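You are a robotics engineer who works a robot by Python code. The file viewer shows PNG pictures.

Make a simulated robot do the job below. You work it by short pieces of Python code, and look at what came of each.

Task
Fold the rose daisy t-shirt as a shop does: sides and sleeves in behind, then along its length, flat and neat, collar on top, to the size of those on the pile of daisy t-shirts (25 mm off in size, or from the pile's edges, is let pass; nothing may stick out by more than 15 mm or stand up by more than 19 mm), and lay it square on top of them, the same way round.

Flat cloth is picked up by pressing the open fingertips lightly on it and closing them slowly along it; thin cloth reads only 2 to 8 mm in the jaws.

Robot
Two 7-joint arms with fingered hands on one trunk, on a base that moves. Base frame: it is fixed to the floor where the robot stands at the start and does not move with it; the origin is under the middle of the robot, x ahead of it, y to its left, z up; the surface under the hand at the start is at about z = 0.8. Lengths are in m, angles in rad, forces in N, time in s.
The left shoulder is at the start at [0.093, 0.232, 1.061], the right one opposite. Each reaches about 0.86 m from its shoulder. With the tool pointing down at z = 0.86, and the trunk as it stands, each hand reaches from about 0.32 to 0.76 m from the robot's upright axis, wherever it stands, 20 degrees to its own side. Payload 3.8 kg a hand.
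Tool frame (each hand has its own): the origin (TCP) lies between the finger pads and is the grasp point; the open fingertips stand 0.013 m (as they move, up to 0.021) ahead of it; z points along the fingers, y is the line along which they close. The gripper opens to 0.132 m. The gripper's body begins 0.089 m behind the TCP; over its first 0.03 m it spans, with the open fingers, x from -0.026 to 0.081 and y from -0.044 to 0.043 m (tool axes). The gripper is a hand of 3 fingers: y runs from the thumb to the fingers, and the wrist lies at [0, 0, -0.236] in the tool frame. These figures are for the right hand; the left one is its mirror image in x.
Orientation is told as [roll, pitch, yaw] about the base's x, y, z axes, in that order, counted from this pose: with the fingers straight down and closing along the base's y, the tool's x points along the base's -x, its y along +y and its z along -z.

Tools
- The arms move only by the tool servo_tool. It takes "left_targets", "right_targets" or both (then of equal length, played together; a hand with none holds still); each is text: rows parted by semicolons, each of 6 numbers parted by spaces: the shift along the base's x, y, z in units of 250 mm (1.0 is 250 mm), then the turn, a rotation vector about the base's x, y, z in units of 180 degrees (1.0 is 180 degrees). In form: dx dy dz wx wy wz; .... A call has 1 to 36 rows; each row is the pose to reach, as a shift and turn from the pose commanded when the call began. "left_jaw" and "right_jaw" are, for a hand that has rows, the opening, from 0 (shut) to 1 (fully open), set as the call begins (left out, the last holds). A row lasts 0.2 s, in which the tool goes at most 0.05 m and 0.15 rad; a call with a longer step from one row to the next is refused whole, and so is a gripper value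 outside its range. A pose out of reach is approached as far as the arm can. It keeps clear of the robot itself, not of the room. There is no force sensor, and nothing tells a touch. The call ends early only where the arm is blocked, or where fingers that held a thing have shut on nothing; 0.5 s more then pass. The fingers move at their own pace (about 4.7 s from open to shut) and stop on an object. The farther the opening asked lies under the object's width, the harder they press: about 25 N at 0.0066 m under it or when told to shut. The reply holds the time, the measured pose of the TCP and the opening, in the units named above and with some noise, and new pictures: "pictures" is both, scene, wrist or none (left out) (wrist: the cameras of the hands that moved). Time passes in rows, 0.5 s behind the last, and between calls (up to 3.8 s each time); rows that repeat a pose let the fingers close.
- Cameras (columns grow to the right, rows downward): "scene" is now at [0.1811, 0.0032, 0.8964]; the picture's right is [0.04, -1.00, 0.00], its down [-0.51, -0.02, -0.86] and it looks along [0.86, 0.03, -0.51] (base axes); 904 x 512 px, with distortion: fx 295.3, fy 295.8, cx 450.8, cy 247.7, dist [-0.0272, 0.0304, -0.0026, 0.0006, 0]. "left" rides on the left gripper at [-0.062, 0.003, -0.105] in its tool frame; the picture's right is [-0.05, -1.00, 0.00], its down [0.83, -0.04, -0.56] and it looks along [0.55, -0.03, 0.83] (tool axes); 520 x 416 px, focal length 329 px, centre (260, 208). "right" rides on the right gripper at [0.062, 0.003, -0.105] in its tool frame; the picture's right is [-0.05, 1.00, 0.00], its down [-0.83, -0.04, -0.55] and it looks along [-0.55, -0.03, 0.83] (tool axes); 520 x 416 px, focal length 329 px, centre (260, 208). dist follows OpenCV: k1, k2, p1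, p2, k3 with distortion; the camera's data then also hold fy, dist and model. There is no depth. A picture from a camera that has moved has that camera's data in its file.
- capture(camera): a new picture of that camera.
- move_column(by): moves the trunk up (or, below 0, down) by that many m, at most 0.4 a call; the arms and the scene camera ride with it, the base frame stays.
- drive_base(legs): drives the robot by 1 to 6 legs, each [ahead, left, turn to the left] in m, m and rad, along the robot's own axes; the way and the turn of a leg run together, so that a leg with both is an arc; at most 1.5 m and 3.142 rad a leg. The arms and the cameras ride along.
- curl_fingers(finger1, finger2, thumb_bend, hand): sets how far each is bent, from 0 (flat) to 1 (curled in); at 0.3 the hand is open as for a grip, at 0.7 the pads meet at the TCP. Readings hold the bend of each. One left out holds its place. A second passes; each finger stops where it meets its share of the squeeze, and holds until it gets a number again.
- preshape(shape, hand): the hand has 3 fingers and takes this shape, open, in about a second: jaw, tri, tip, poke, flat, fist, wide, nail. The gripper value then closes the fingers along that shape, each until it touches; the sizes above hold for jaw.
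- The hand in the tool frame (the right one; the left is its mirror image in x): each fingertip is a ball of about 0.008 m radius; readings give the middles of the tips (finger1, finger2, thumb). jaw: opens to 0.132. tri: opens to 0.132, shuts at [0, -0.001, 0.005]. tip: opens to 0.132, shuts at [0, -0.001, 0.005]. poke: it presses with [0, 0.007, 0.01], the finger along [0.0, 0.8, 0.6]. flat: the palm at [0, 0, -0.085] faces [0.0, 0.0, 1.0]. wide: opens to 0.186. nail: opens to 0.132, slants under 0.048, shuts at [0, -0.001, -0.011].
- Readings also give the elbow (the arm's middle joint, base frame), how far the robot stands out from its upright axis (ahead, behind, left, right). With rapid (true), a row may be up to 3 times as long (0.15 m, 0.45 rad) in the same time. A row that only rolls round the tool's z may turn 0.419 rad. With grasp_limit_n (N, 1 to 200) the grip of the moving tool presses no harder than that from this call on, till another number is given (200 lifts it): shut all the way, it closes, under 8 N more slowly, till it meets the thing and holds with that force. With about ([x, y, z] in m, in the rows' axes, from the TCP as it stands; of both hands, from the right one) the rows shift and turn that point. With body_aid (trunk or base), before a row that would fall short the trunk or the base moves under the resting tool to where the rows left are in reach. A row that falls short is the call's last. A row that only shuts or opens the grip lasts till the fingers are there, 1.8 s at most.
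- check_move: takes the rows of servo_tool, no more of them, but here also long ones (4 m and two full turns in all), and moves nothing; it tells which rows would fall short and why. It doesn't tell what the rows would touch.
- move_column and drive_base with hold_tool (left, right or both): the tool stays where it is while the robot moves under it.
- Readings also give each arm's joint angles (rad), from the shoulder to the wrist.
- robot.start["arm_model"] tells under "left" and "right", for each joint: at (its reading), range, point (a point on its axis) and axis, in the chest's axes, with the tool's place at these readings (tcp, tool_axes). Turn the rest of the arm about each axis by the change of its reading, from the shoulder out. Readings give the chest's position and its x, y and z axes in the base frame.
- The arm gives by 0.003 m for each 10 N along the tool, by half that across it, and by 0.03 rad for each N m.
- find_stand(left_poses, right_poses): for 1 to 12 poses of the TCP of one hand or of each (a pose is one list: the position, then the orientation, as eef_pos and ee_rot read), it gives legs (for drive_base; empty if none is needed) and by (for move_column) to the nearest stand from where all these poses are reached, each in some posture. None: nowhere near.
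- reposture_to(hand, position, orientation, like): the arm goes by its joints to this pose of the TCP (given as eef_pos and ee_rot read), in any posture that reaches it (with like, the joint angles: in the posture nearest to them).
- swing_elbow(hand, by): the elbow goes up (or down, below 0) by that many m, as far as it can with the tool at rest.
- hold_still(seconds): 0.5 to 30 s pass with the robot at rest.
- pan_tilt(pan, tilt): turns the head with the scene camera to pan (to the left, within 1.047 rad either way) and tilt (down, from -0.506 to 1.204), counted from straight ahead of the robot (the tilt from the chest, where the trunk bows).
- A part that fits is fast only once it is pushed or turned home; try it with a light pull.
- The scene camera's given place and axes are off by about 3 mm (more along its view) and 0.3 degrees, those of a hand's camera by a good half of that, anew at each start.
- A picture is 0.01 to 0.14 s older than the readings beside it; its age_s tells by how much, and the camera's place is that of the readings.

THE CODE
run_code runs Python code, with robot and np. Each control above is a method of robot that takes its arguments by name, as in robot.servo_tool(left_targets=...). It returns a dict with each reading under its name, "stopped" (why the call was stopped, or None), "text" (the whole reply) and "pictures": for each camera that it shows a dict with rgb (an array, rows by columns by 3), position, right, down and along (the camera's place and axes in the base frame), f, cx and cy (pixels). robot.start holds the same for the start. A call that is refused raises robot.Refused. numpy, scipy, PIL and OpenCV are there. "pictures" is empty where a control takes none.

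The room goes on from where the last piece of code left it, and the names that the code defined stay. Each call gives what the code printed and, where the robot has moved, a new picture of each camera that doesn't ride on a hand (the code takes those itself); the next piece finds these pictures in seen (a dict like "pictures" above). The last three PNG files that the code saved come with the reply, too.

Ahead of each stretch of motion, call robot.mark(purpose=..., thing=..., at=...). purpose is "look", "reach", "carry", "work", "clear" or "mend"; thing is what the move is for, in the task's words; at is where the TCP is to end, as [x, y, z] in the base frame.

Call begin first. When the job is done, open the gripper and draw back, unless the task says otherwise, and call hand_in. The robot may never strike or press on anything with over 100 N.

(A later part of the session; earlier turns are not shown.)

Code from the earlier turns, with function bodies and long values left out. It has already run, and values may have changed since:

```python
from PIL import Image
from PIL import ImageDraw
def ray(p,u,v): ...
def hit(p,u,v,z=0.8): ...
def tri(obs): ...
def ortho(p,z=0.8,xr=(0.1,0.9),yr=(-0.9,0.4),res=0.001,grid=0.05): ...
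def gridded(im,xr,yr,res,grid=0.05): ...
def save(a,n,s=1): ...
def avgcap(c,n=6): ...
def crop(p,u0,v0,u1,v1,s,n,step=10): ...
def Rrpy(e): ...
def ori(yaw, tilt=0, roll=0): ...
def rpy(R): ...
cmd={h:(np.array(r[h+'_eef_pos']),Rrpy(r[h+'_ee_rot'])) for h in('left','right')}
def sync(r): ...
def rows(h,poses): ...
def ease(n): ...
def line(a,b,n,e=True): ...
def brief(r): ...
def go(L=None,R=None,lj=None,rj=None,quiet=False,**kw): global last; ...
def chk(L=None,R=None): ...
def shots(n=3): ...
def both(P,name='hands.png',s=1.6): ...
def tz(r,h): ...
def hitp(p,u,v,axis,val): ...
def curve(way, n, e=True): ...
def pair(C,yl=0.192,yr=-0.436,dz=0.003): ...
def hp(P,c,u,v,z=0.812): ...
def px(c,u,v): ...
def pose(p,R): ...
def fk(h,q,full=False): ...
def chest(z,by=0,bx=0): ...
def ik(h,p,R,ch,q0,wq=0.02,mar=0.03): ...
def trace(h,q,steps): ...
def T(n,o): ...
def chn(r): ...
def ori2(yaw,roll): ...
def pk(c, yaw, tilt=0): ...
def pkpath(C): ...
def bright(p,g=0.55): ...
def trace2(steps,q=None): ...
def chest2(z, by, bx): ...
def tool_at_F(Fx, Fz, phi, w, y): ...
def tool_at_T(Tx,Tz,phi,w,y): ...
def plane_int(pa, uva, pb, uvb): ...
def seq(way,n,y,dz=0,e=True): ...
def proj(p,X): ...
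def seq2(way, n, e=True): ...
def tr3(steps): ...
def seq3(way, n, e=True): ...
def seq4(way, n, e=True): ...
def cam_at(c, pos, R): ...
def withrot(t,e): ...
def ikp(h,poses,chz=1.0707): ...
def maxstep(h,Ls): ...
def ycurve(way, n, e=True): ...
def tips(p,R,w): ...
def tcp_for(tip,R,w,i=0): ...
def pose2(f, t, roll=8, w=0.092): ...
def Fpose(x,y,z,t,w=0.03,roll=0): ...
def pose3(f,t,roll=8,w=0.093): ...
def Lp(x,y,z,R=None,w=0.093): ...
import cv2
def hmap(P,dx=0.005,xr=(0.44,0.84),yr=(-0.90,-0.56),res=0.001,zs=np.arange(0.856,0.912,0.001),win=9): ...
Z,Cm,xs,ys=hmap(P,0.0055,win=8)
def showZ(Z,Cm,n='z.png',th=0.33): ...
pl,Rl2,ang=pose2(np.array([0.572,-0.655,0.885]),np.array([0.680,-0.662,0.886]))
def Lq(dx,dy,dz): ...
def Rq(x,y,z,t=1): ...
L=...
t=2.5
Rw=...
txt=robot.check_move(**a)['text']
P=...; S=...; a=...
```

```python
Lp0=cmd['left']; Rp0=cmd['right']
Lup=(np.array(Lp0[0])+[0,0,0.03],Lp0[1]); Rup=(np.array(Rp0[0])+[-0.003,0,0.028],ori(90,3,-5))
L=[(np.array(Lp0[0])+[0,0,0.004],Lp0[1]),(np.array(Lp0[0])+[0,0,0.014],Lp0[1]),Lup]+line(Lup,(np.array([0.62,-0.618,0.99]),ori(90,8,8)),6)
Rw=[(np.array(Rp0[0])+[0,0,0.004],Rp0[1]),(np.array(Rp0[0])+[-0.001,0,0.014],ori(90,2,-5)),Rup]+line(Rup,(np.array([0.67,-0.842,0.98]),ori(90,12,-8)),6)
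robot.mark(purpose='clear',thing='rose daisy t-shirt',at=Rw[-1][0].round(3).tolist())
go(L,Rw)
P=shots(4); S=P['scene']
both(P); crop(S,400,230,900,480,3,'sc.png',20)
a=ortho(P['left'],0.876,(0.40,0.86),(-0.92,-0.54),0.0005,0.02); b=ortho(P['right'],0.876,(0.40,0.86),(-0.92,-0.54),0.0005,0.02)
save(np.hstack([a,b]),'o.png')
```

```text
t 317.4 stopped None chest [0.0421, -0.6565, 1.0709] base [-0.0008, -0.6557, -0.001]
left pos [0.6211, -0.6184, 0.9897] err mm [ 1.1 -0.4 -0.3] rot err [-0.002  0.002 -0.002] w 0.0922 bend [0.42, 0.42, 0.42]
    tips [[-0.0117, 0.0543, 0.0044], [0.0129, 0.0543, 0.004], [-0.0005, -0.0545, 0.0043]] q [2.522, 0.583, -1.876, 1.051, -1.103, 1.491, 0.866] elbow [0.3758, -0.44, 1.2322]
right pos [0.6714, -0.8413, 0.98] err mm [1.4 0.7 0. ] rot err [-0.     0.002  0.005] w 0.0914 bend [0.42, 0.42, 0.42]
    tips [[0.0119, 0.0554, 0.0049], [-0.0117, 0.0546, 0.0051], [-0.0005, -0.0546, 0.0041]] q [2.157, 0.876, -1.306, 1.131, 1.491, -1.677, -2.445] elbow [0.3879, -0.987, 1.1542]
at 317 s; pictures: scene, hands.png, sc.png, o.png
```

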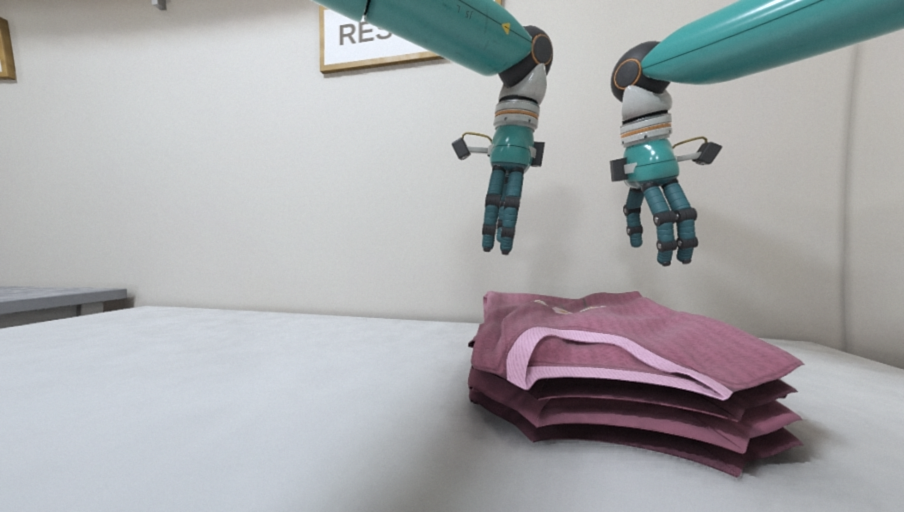

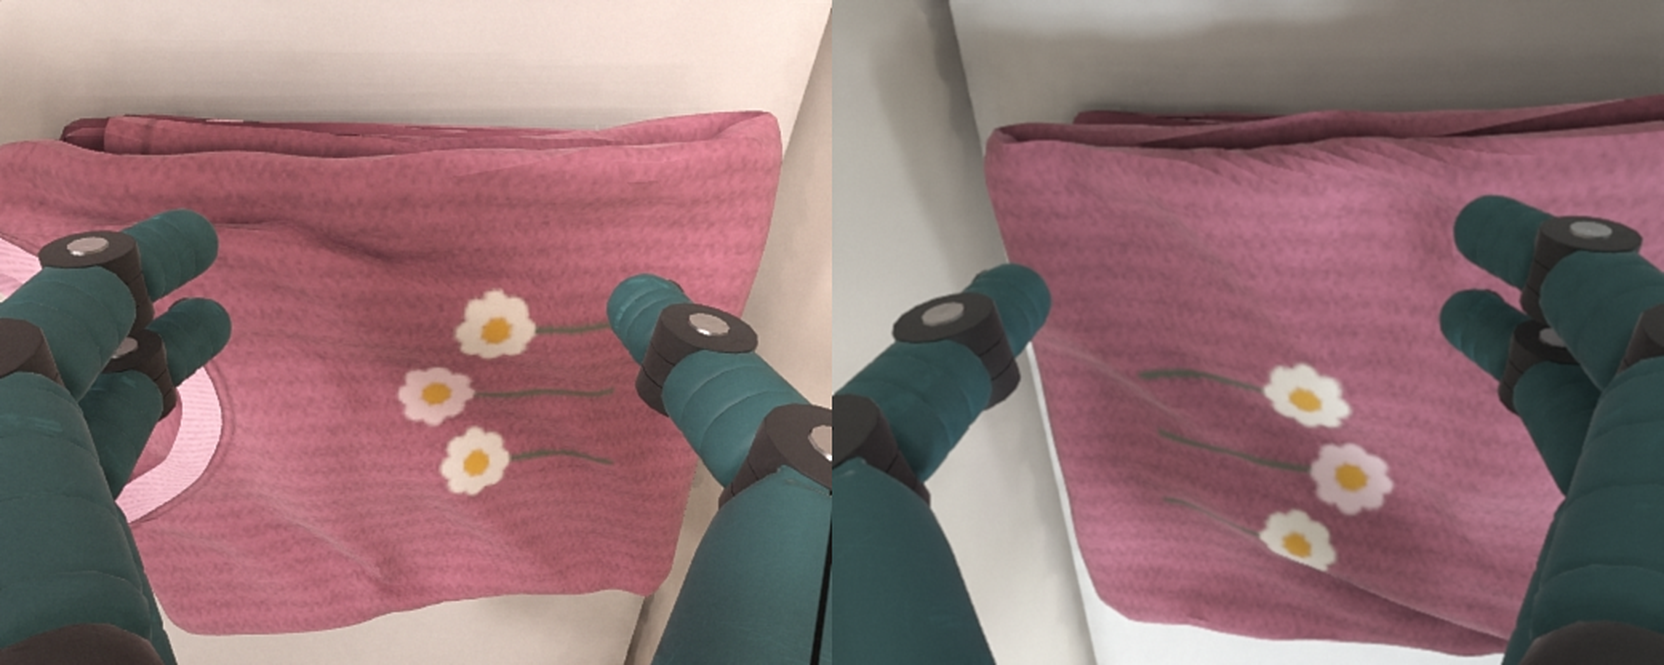

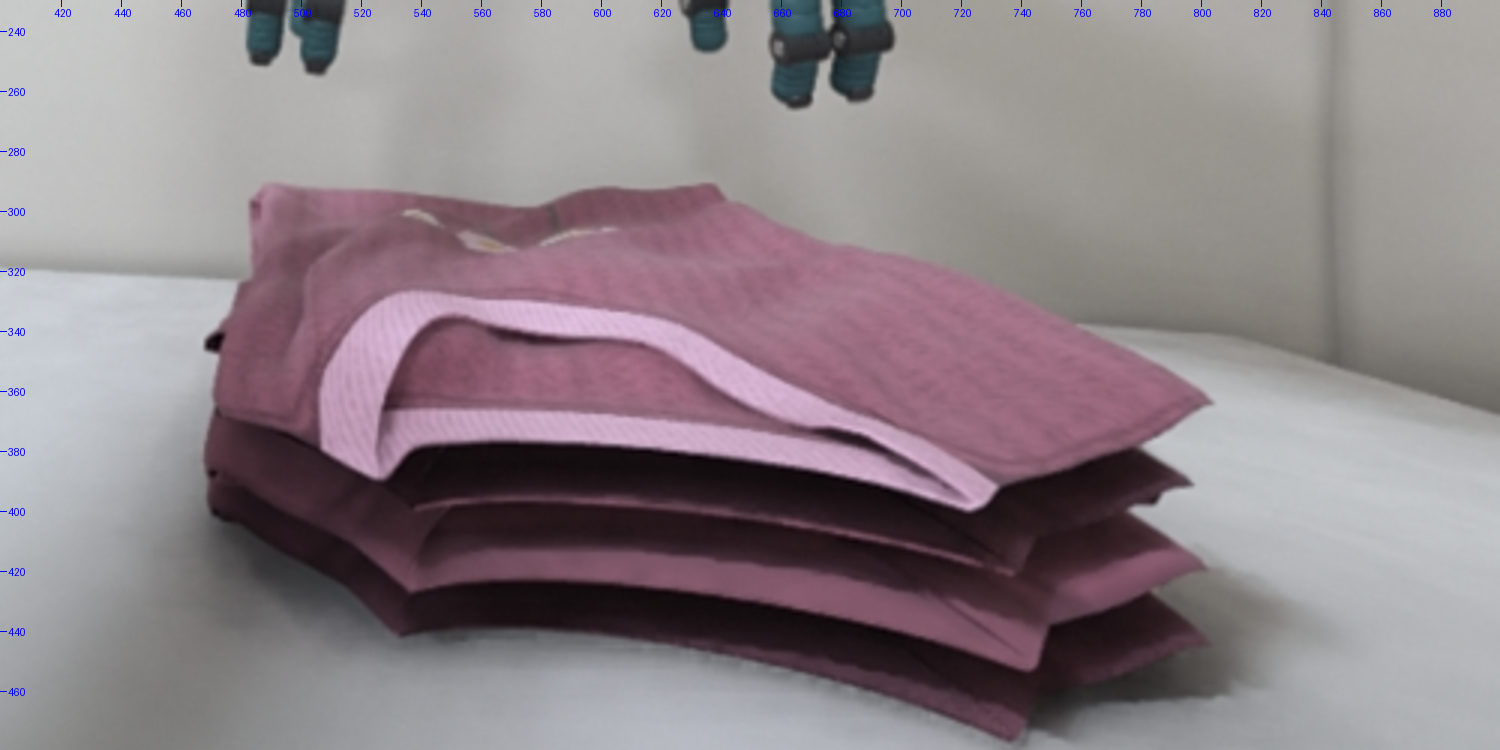

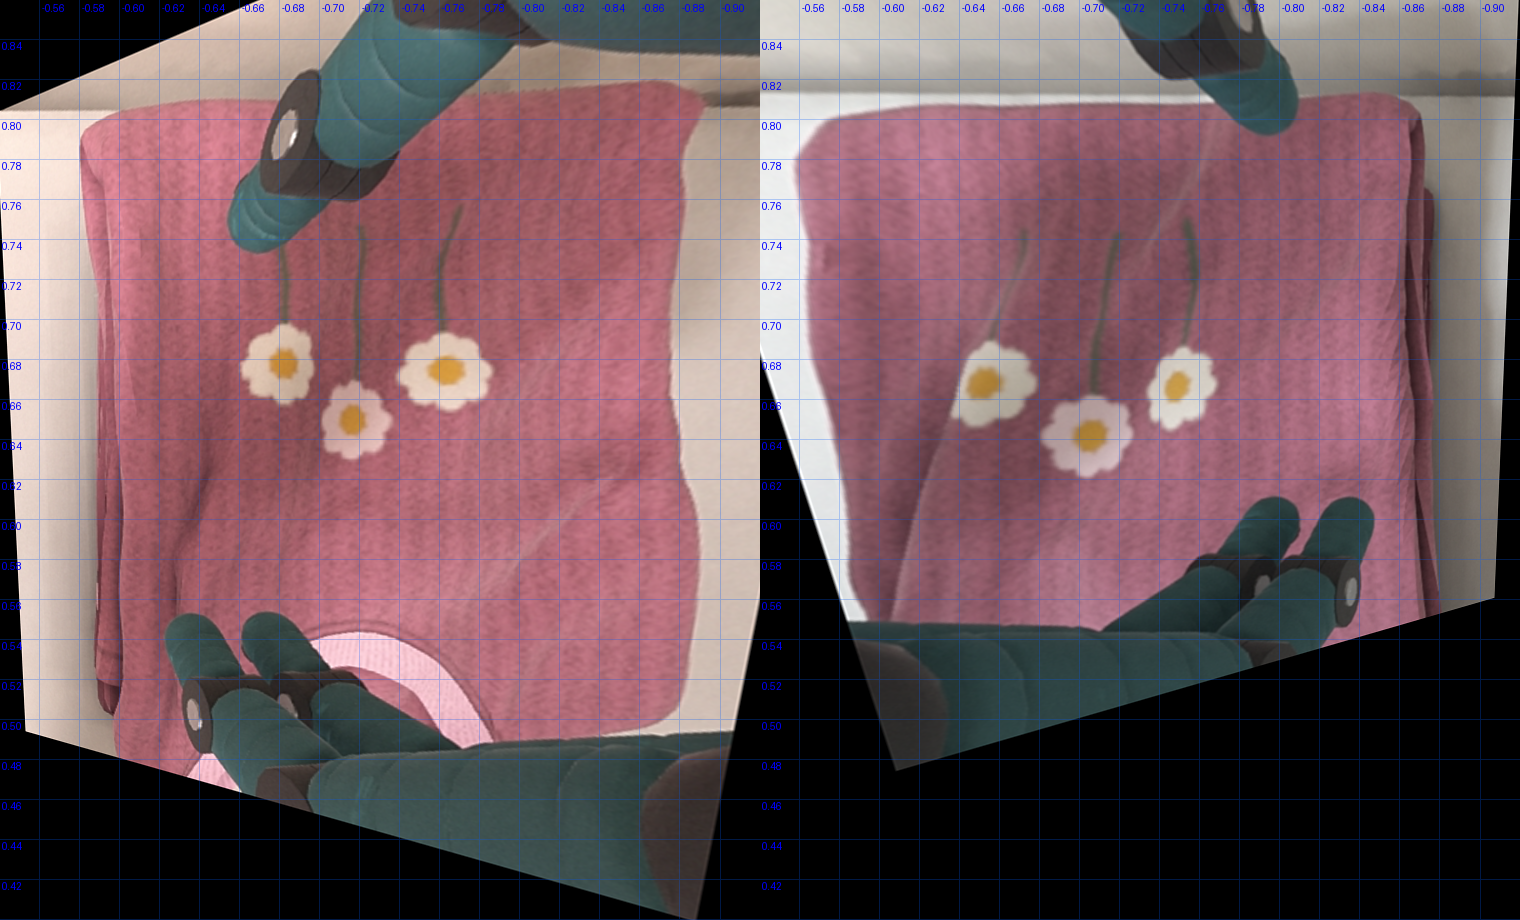

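```python
def tri(obs):
    A=np.zeros((3,3));b=np.zeros(3);rs=[]
    for p,u,v in obs:
        o=np.array(p['position']); d=hit(p,u,v,0.5)-o; d/=np.linalg.norm(d); M=np.eye(3)-np.outer(d,d); A+=M;b+=M@o; rs.append((o,M))
    x=np.linalg.solve(A,b); return x.round(4),[round(1000*np.linalg.norm(M@(x-o)),1) for o,M in rs]
Lh=lambda u,v:(P['left'],u/1.6,v/1.6); Rh=lambda u,v:(P['right'],(u-832)/1.6,v/1.6)
print('daisy L',tri([Lh(496,329),Rh(1296,544)]),tri([Lh(496,329),(S,540.5,301)]))
print('daisy M',tri([Lh(434,393),Rh(1350,477)]),tri([Lh(434,393),(S,562,311)]))
print('daisy R',tri([Lh(476,463),Rh(1305,400)]),tri([Lh(476,463),(S,593,307.5)]))
print('far R',tri([Lh(650,595),Rh(998,142)]),tri([Rh(1010,143),(S,637,291)]))
print('far L',tri([Lh(745,138),(S,489,290.5)]))
def sx(u,v,x):
    o=np.array(S['position']); d=hit(S,u,v,0.5)-o; return (o+d*(x-o[0])/d[0]).round(3)
for u,v,x in [(540,326.5,0.53),(540,326.5,0.52),(520,332,0.50),(510,350,0.475),(580,330,0.54),(503,318,0.57),(520,305,0.63)]: print(u,v,sx(u,v,x))
crop(S,460,275,700,400,6,'sc2.png')
save(P['left']['rgb'],'l.png',2.6)
```

```text
daisy L (array([ 0.6693, -0.6719,  0.8943]), [np.float64(2.7), np.float64(2.7)]) (array([ 0.6762, -0.6828,  0.8846]), [np.float64(5.5), np.float64(5.5)])
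daisy M (array([ 0.6451, -0.7112,  0.8836]), [np.float64(2.6), np.float64(2.6)]) (array([ 0.649 , -0.7158,  0.8773]), [np.float64(0.6), np.float64(0.6)])
daisy R (array([ 0.6686, -0.7543,  0.8863]), [np.float64(3.2), np.float64(3.2)]) (array([ 0.6749, -0.7646,  0.878 ]), [np.float64(2.4), np.float64(2.4)])
far R (array([ 0.7927, -0.8659,  0.8931]), [np.float64(1.8), np.float64(1.8)]) (array([ 0.7833, -0.8681,  0.8934]), [np.float64(2.5), np.float64(2.5)])
far L (array([ 0.7753, -0.5942,  0.887 ]), [np.float64(4.2), np.float64(4.2)])
540 326.5 [ 0.53  -0.673  0.883]
540 326.5 [ 0.52  -0.672  0.886]
520 332 [ 0.5   -0.65   0.884]
510 350 [ 0.475 -0.639  0.873]
580 330 [ 0.54  -0.718  0.879]
503 318 [ 0.57  -0.63   0.882]
520 305 [ 0.63  -0.654  0.888]
at 317 s; pictures: sc2.png, l.png
```

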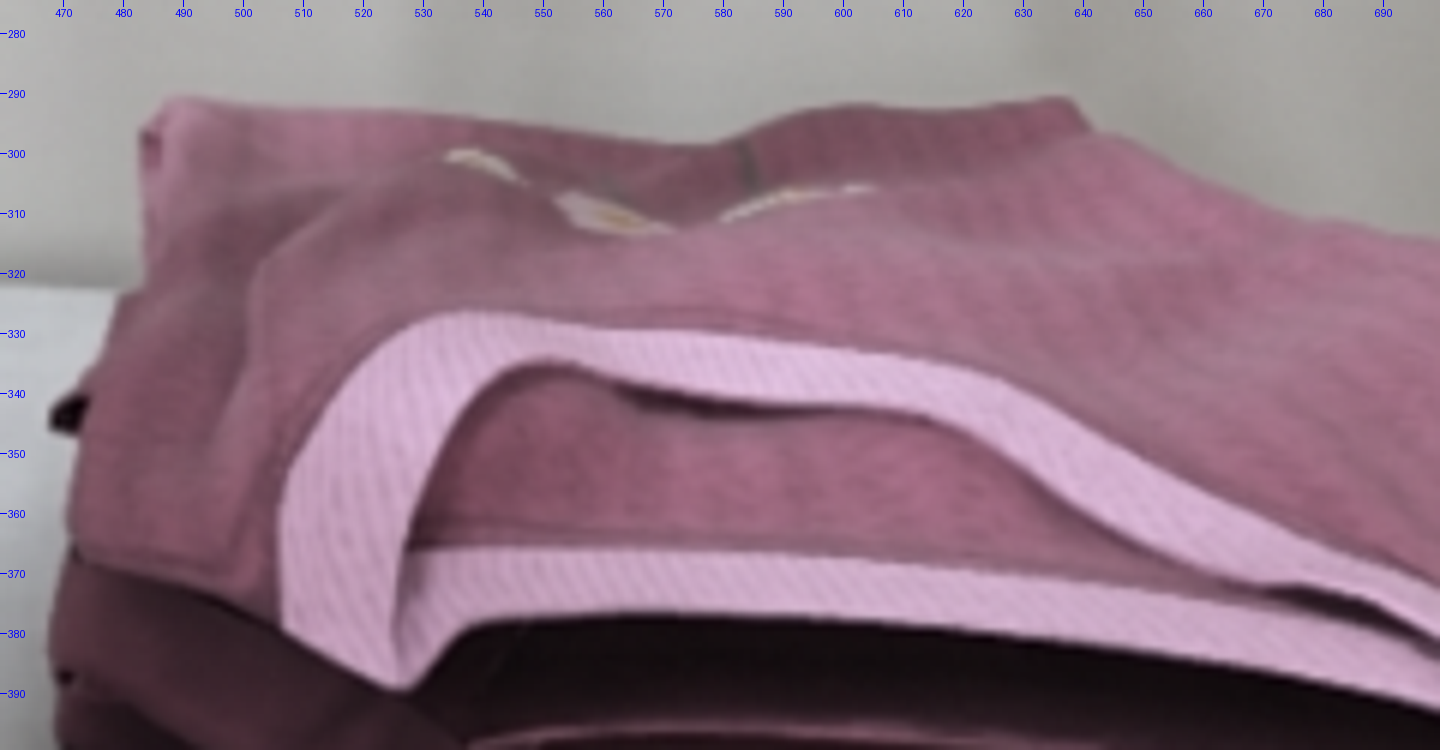

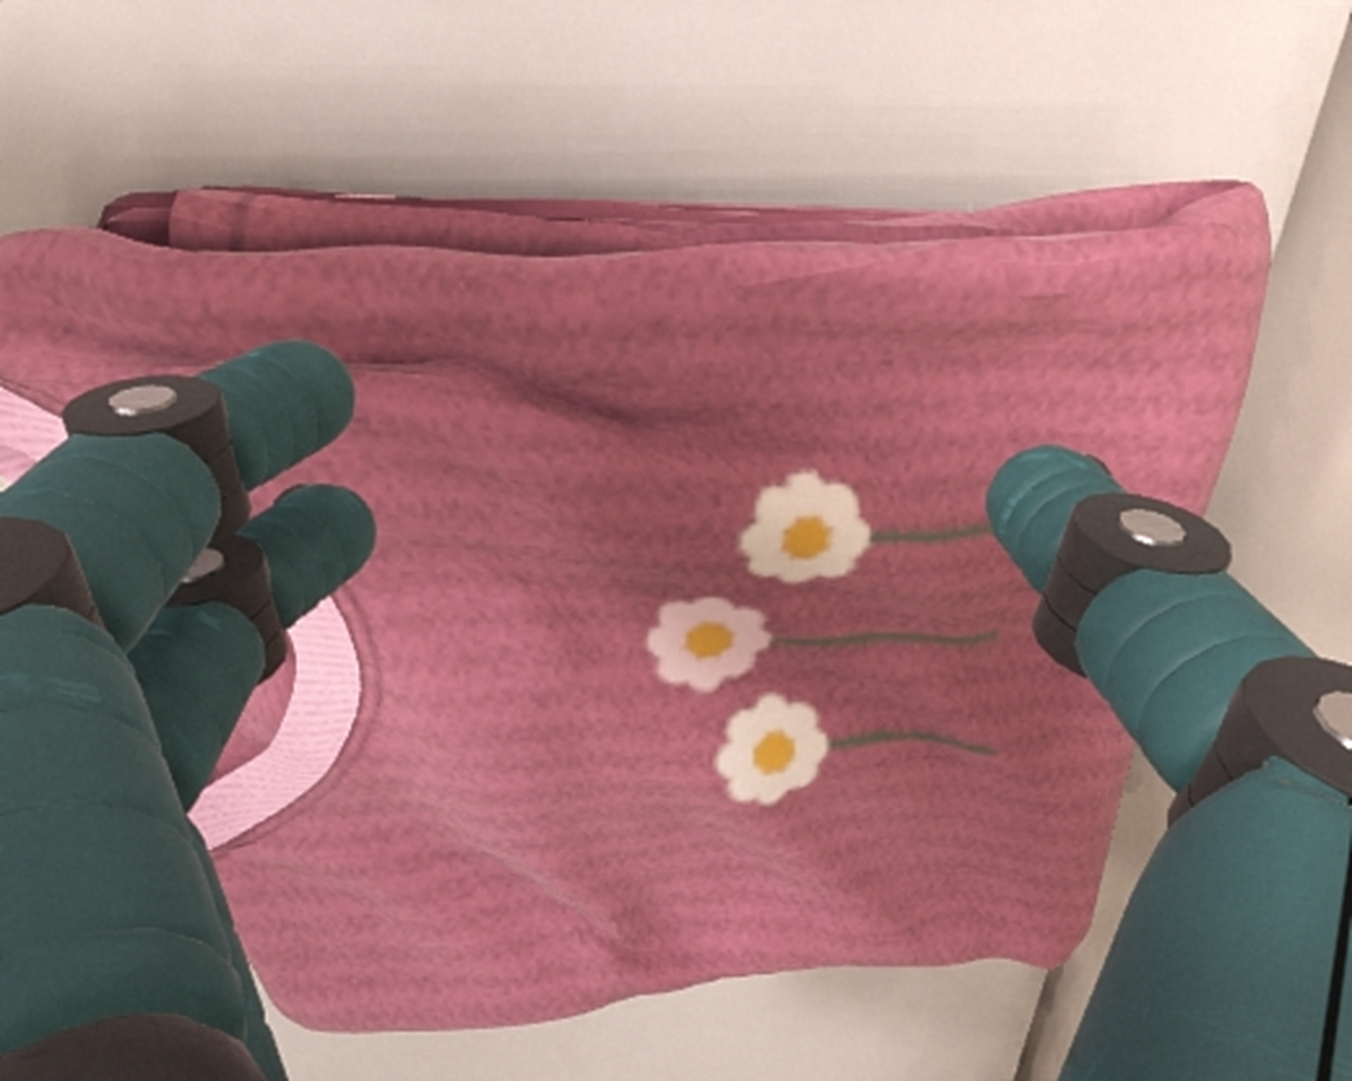

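```python
pl,Rl3,ang=pose2(np.array([0.528,-0.616,0.8805]),np.array([0.636,-0.615,0.8825]))
print(ang,[t.round(4) for t in tips(pl,Rl3,0.092)])
def Lq(dx,dy,dz): return (pl+np.array([dx,dy,dz]),Rl3)
L=line(cmd['left'],Lq(0,0,0.022),7)+[Lq(0,0,0.011),Lq(0,0,0.004),Lq(0,0,0.0005)]+line(Lq(0,0,0.0),Lq(0,0.012,-0.001),6)
Rw=line(cmd['right'],(np.array([0.57,-0.842,0.995]),ori(90,4,-8)),len(L))
txt=robot.check_move(left_targets=rows('left',L),right_targets=rows('right',Rw))['text']; print(txt)
if 'every row is in reach' in txt:
    robot.mark(purpose='work',thing='rose daisy t-shirt',at=L[-1][0].round(3).tolist())
    go(L,Rw)
    P=shots(3); S=P['scene']
    both(P); crop(S,400,230,900,480,3,'sc.png',20)
    a=ortho(P['left'],0.874,(0.42,0.80),(-0.76,-0.54),0.0004,0.02); b=ortho(P['right'],0.874,(0.42,0.80),(-0.92,-0.56),0.0004,0.02)
    save(np.hstack([a,b]),'o.png')
```

```text
[84.39042793  0.45426471] [array([ 0.528 , -0.616 ,  0.8805]), array([ 0.5303, -0.5923,  0.8838]), array([ 0.6376, -0.615 ,  0.8825])]
every row is in reach
left fingertips at the last pose, as now bent (base frame): [[0.531, -0.581, 0.882], [0.529, -0.605, 0.879], [0.638, -0.604, 0.881]]
right fingertips at the last pose, as now bent (base frame): [[0.517, -0.854, 0.989], [0.517, -0.831, 0.985], [0.626, -0.841, 0.995]]
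t 321.0 stopped None chest [0.0419, -0.6565, 1.0709] base [-0.0008, -0.6558, -0.001]
left pos [0.5838, -0.5989, 0.8858] err mm [ 0.9 -0.7 -0. ] rot err [ 0.003 -0.003  0.003] w 0.0919 bend [0.42, 0.42, 0.42]
    tips [[-0.0117, 0.0543, 0.0044], [0.0129, 0.0543, 0.004], [-0.0005, -0.0545, 0.0043]] q [2.381, 0.642, -1.894, 1.255, -1.129, 1.386, 0.878] elbow [0.3928, -0.412, 1.193]
right pos [0.5716, -0.8415, 0.9957] err mm [1.6 0.5 0.7] rot err [-0.001 -0.005 -0.001] w 0.0914 bend [0.42, 0.42, 0.42]
    tips [[0.0119, 0.0554, 0.0049], [-0.0117, 0.0546, 0.0051], [-0.0005, -0.0546, 0.0041]] q [2.161, 1.033, -1.258, 1.492, 1.665, -1.833, -2.208] elbow [0.3661, -1.0319, 1.166]
at 321 s; pictures: scene, hands.png, sc.png, o.png
```

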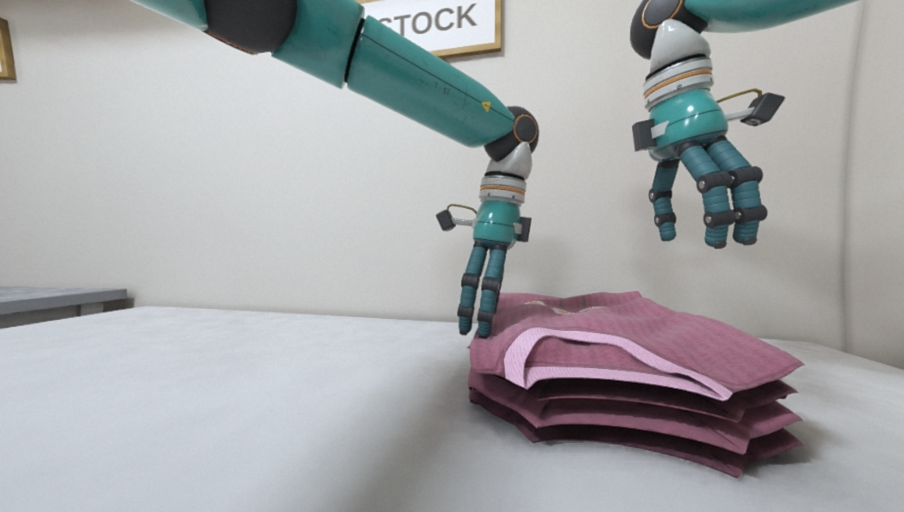

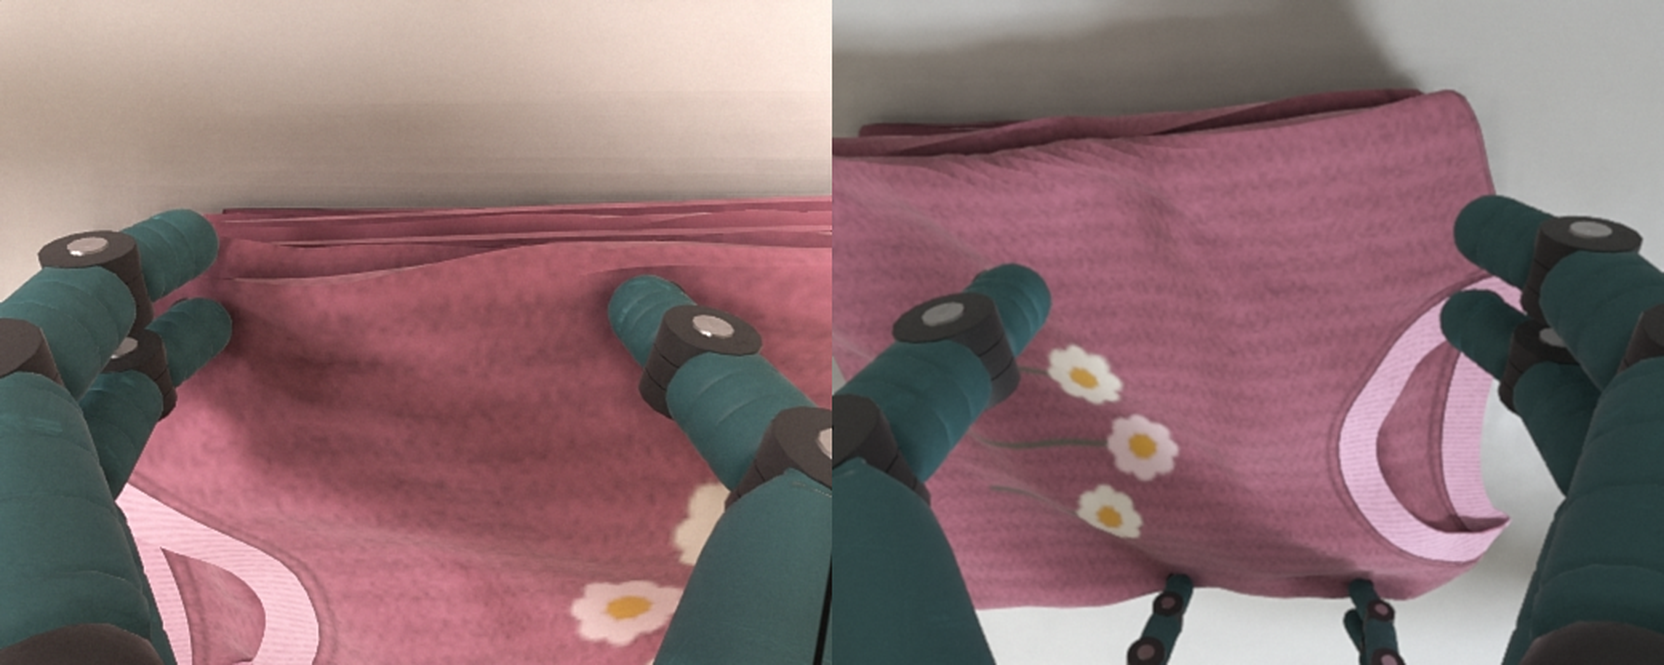

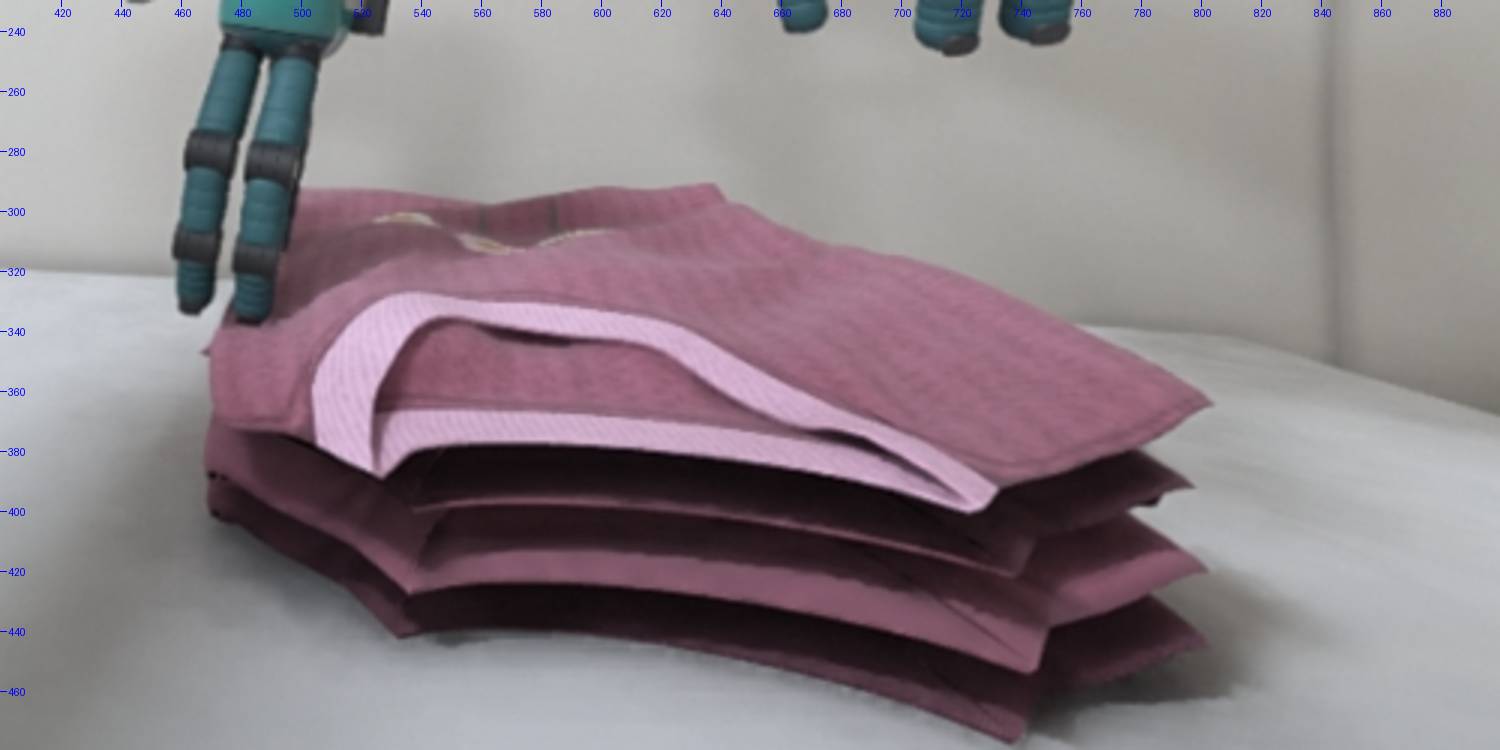

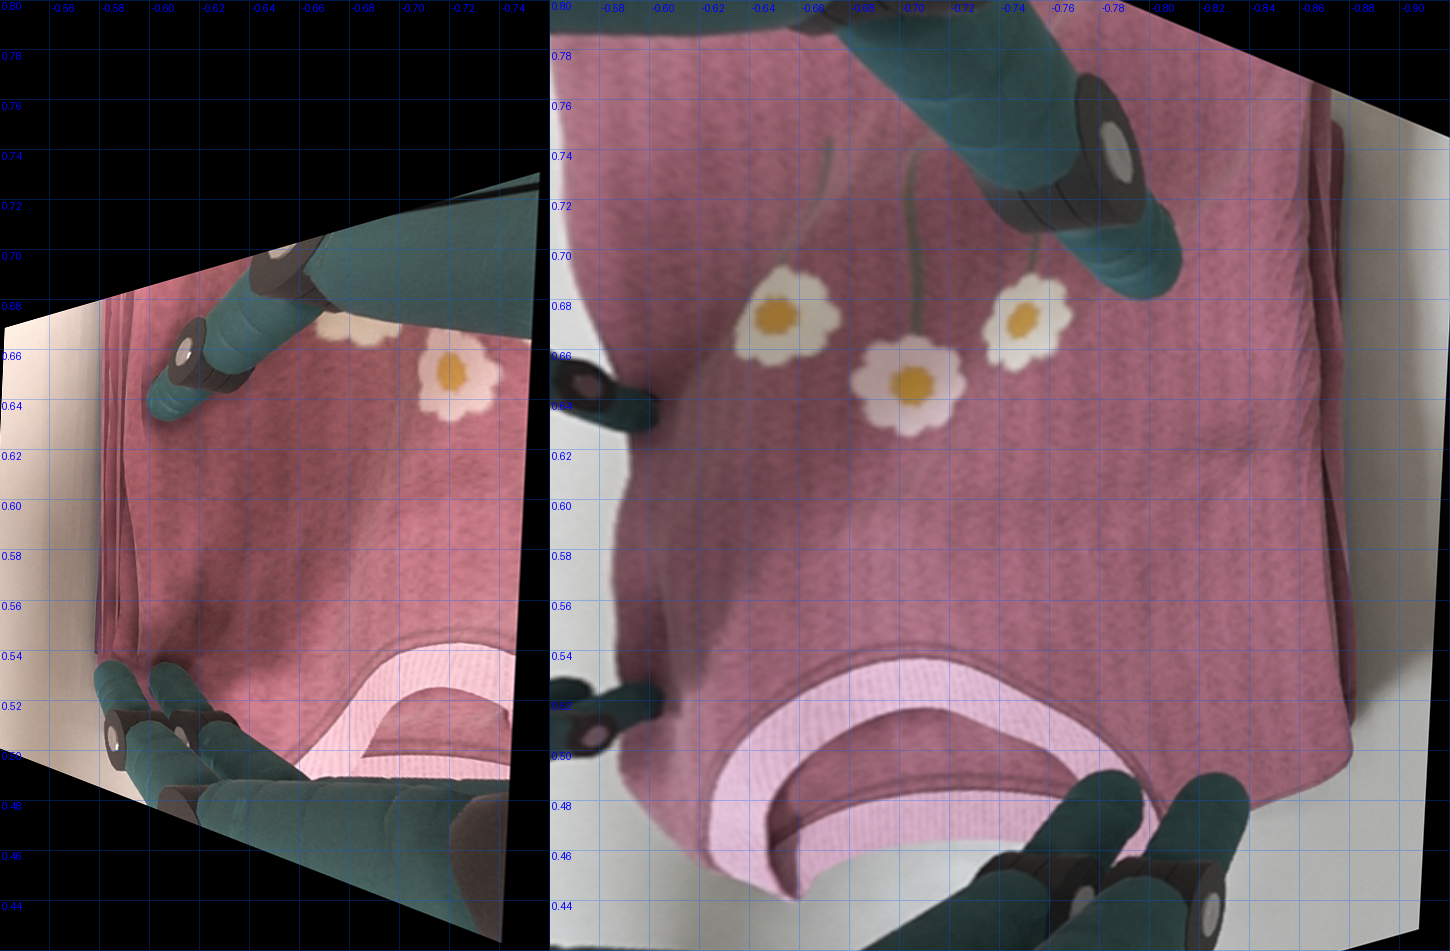

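```python
Lp0=cmd['left']
Lup=(np.array(Lp0[0])+[0,0,0.03],Lp0[1])
L=[(np.array(Lp0[0])+[0,0,0.004],Lp0[1]),(np.array(Lp0[0])+[0,0,0.014],Lp0[1]),Lup]+line(Lup,(np.array([0.59,-0.615,1.02]),ori(90,6,8)),6)
robot.mark(purpose='clear',thing='rose daisy t-shirt',at=L[-1][0].round(3).tolist())
go(L)
P=shots(5); S=P['scene']
both(P); crop(S,400,230,900,480,3,'sc.png',20)
a=ortho(P['left'],0.874,(0.40,0.86),(-0.92,-0.54),0.0005,0.02); b=ortho(P['right'],0.874,(0.40,0.86),(-0.92,-0.54),0.0005,0.02)
save(np.hstack([a,b]),'o.png')
```

```text
t 323.6 stopped None chest [0.042, -0.6564, 1.0702] base [-0.0008, -0.6557, -0.001]
left pos [0.5912, -0.6163, 1.0198] err mm [ 1.2 -1.3 -0.2] rot err [-0.002 -0.     0.   ] w 0.0922 bend [0.42, 0.42, 0.42]
    tips [[-0.0117, 0.0543, 0.0044], [0.0129, 0.0543, 0.004], [-0.0005, -0.0545, 0.0043]] q [2.587, 0.634, -1.855, 1.136, -1.059, 1.552, 0.909] elbow [0.365, -0.428, 1.2532]
right pos [0.5717, -0.8415, 0.9954] err mm [1.7 0.5 0.4] rot err [-0.001 -0.003 -0.001] w 0.0914 bend [0.42, 0.42, 0.42]
    tips [[0.0119, 0.0554, 0.0049], [-0.0117, 0.0546, 0.0051], [-0.0005, -0.0546, 0.0041]] q [2.164, 1.035, -1.258, 1.491, 1.665, -1.834, -2.208] elbow [0.366, -1.032, 1.1651]
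at 324 s; pictures: scene, hands.png, sc.png, o.png
```

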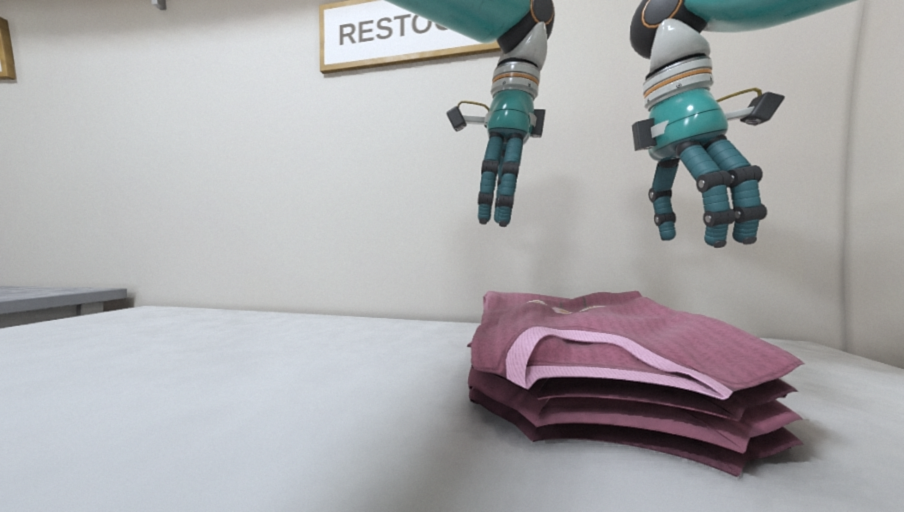

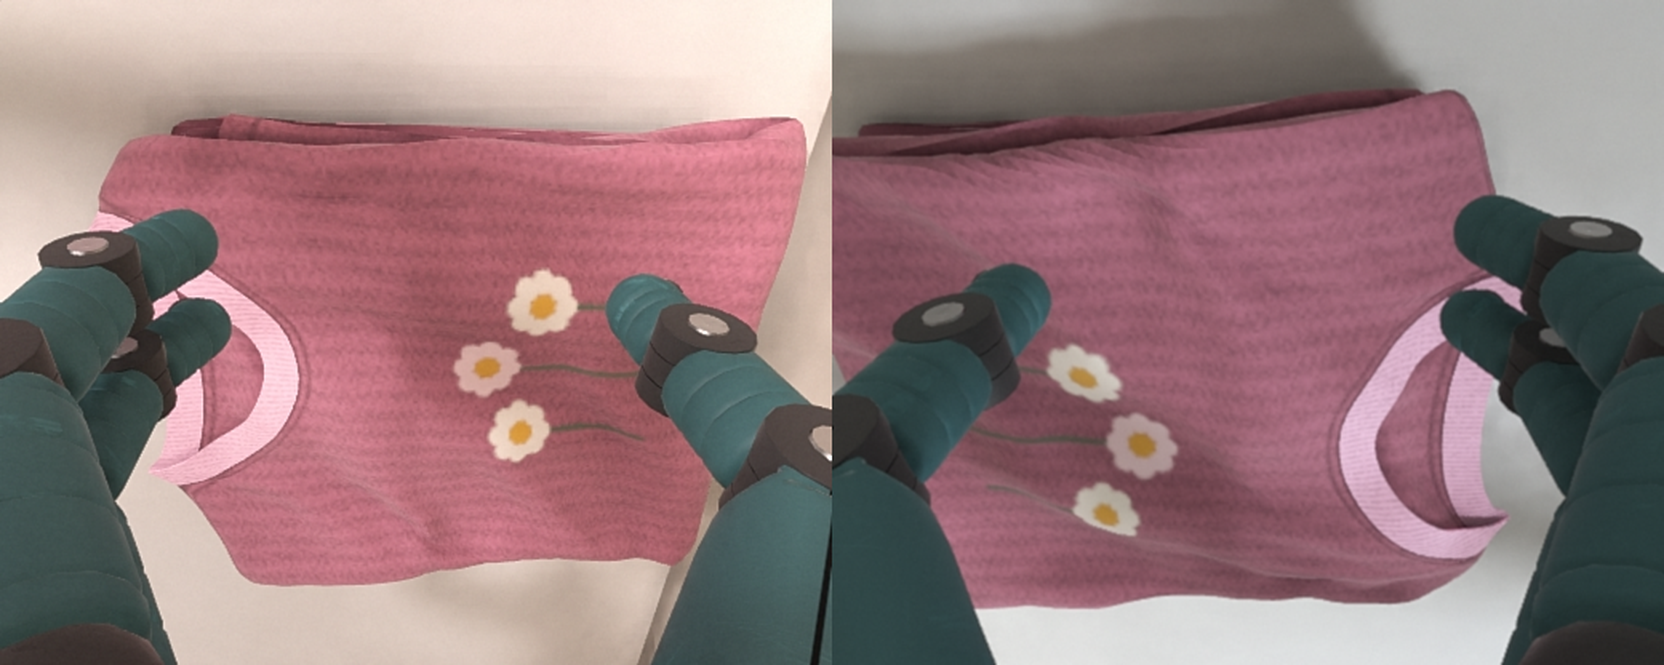

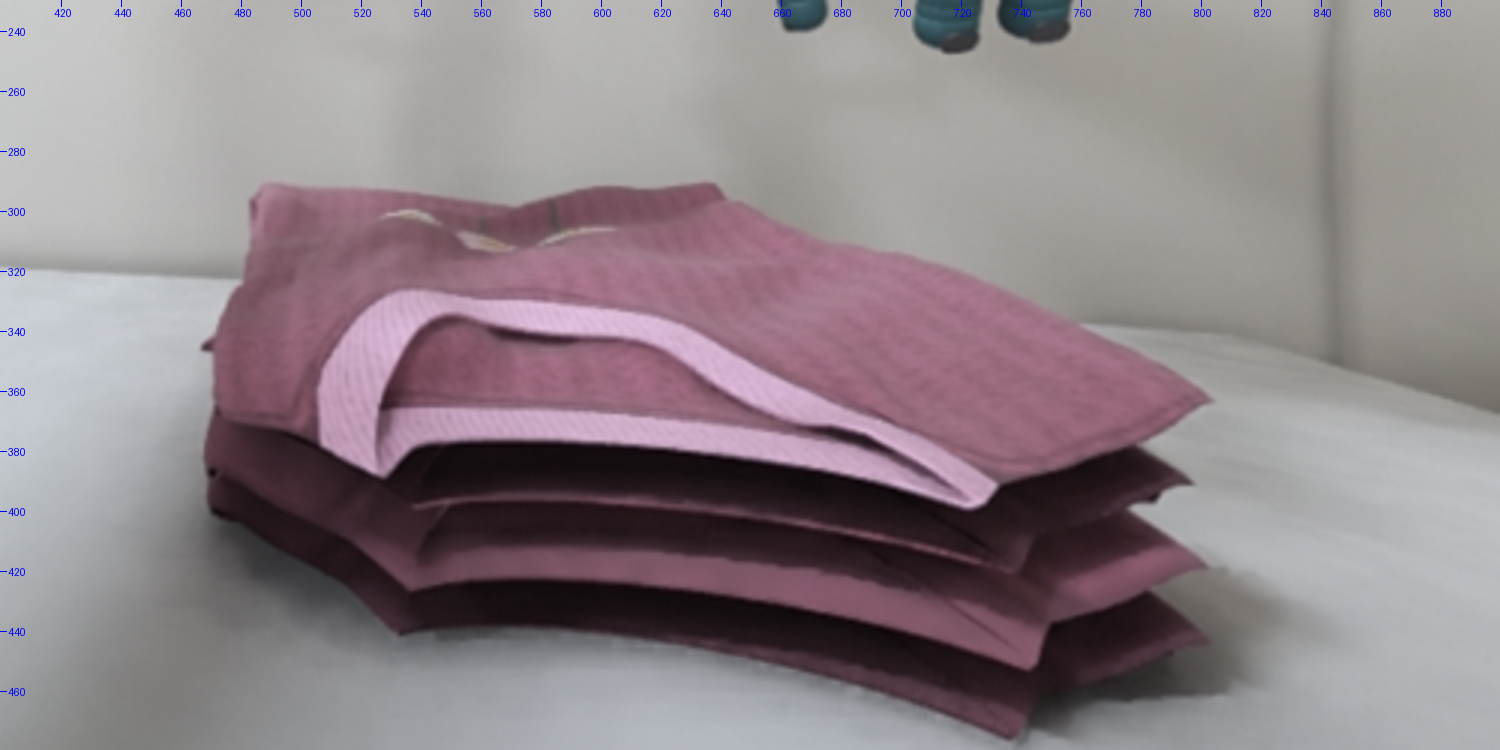

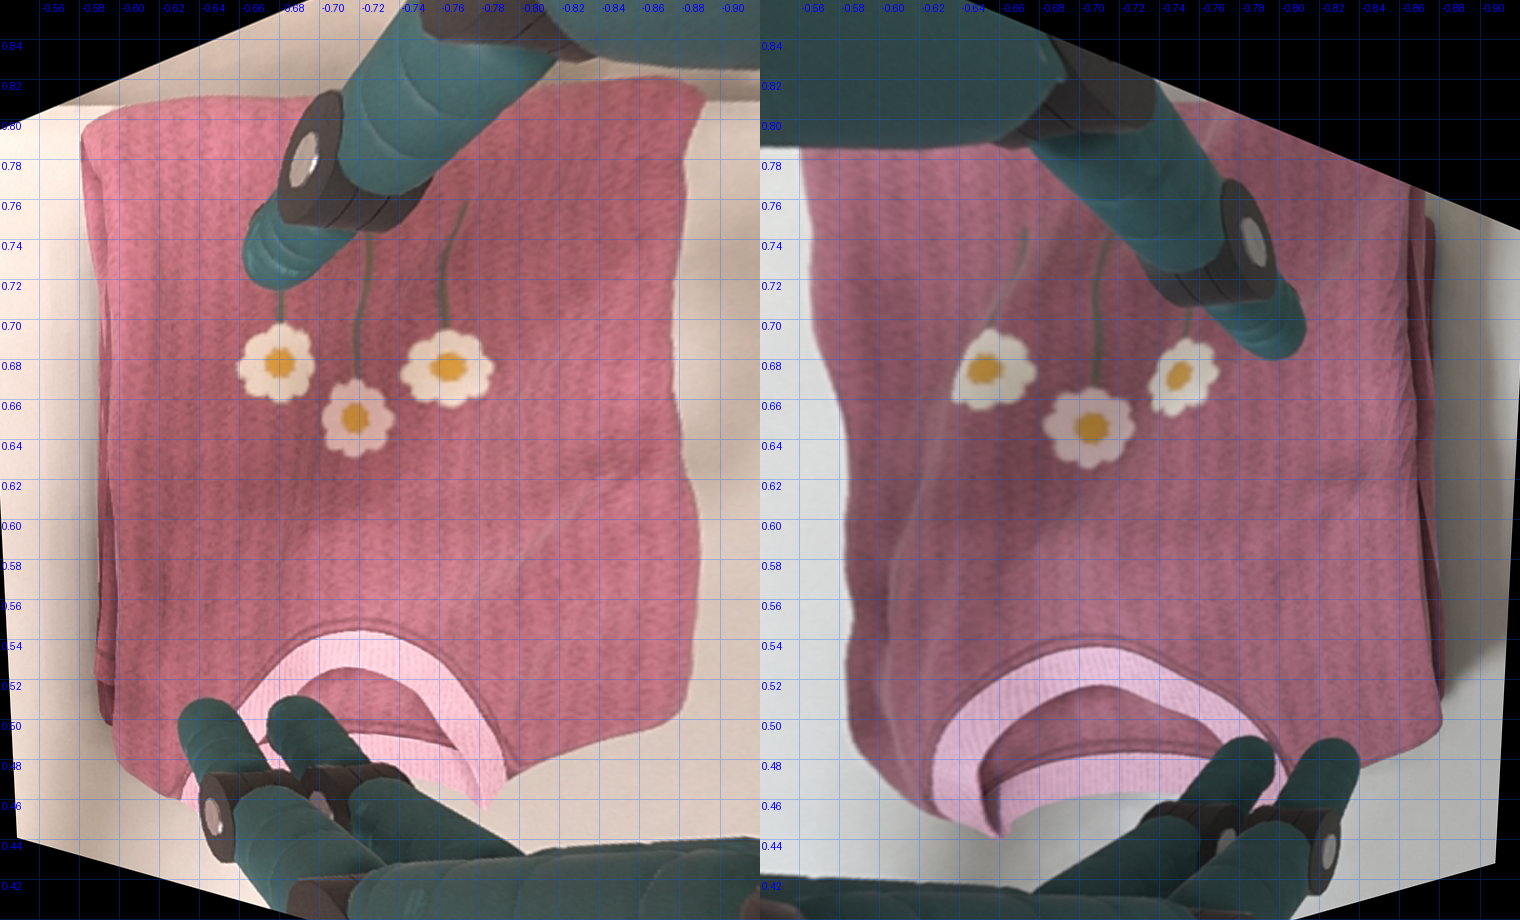

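```python
print('collar L',tri([Rh(1508,518),(S,527,388)]))
print('collar R',tri([Lh(150,470),(S,724,399)]))
print('pile top collar L (z .85)',hit(S,537,398,0.85).round(3))
for n,c,u,v,z in [('hem L','left',228,115,0.868),('pile L near','left',190,121,0.853),('A edge L','left',250,142,0.877),('far L','left',790,119,0.868),('pile L far','left',620,131,0.85),('fold L','left',803,180,0.873),('fold R','left',695,545,0.875),('sh R','right',1450,90,0.87),('hem R','right',1400,89,0.866),('B R far','right',850,137,0.868),('pile R far','right',880,124,0.83)]:
    print(n,hp(P,c,u,v,z))
```

```text
collar L (array([ 0.433 , -0.6499,  0.8591]), [np.float64(4.2), np.float64(4.2)])
collar R (array([ 0.4471, -0.7986,  0.8548]), [np.float64(1.3), np.float64(1.3)])
pile top collar L (z .85) [ 0.43  -0.661  0.85 ]
hem L [ 0.5214 -0.5877  0.868 ]
pile L near [ 0.5005 -0.5919  0.853 ]
A edge L [ 0.5315 -0.5979  0.877 ]
far L [ 0.7953 -0.5811  0.868 ]
pile L far [ 0.7159 -0.5906  0.85  ]
fold L [ 0.8096 -0.6099  0.873 ]
fold R [ 0.8229 -0.8712  0.875 ]
sh R [ 0.4982 -0.8806  0.87  ]
hem R [ 0.5171 -0.8817  0.866 ]
B R far [ 0.761  -0.8717  0.868 ]
pile R far [ 0.7741 -0.8748  0.83  ]
at 324 s; pictures: none, as the robot has not moved
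```

```python
for n,u,v,x in [('shirt sh R',803.5,363,0.497),('pile3 R',797,391,0.497),('pile2 R',801.5,419,0.497),('pile1 R',802,444,0.497),('pile3 L',470.5,364,0.5),('pile2 L',468,384,0.5),('pile1 L',469,398,0.5),('hem L',466.5,346,0.52),('far L',482.5,299,0.79),('far R',641,297,0.79)]:
    print(n,sx(u,v,x))
print('sh R tri',tri([Rh(1462,97),(S,803.5,363)]),tri([Lh(252,582),(S,803.5,363)]))
print('hem L tri',tri([Lh(228,115),(S,466.5,346)]))
print('far L tri',tri([Lh(792,120),(S,482.5,299)]))
crop(P['left'],380,55,520,135,10,'a.png'); crop(P['right'],300,35,440,115,10,'b.png'); crop(S,455,280,525,410,8,'c.png')
```

```text
shirt sh R [ 0.497 -0.884  0.872]
pile3 R [ 0.497 -0.88   0.848]
pile2 R [ 0.497 -0.881  0.825]
pile1 R [ 0.497 -0.88   0.805]
pile3 L [ 0.5   -0.597  0.846]
pile2 L [ 0.5   -0.595  0.824]
pile1 L [ 0.5   -0.596  0.808]
hem L [ 0.52  -0.59   0.859]
far L [ 0.79  -0.584  0.867]
far R [ 0.79 -0.88  0.88]
sh R tri (array([ 0.4932, -0.8794,  0.8737]), [np.float64(1.7), np.float64(1.7)]) (array([ 0.5031, -0.888 ,  0.8694]), [np.float64(1.6), np.float64(1.6)])
hem L tri (array([ 0.5196, -0.5892,  0.8587]), [np.float64(0.9), np.float64(0.9)])
far L tri (array([ 0.7987, -0.5825,  0.8657]), [np.float64(0.8), np.float64(0.8)])
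at 324 s; pictures: a.png, b.png, c.png
```

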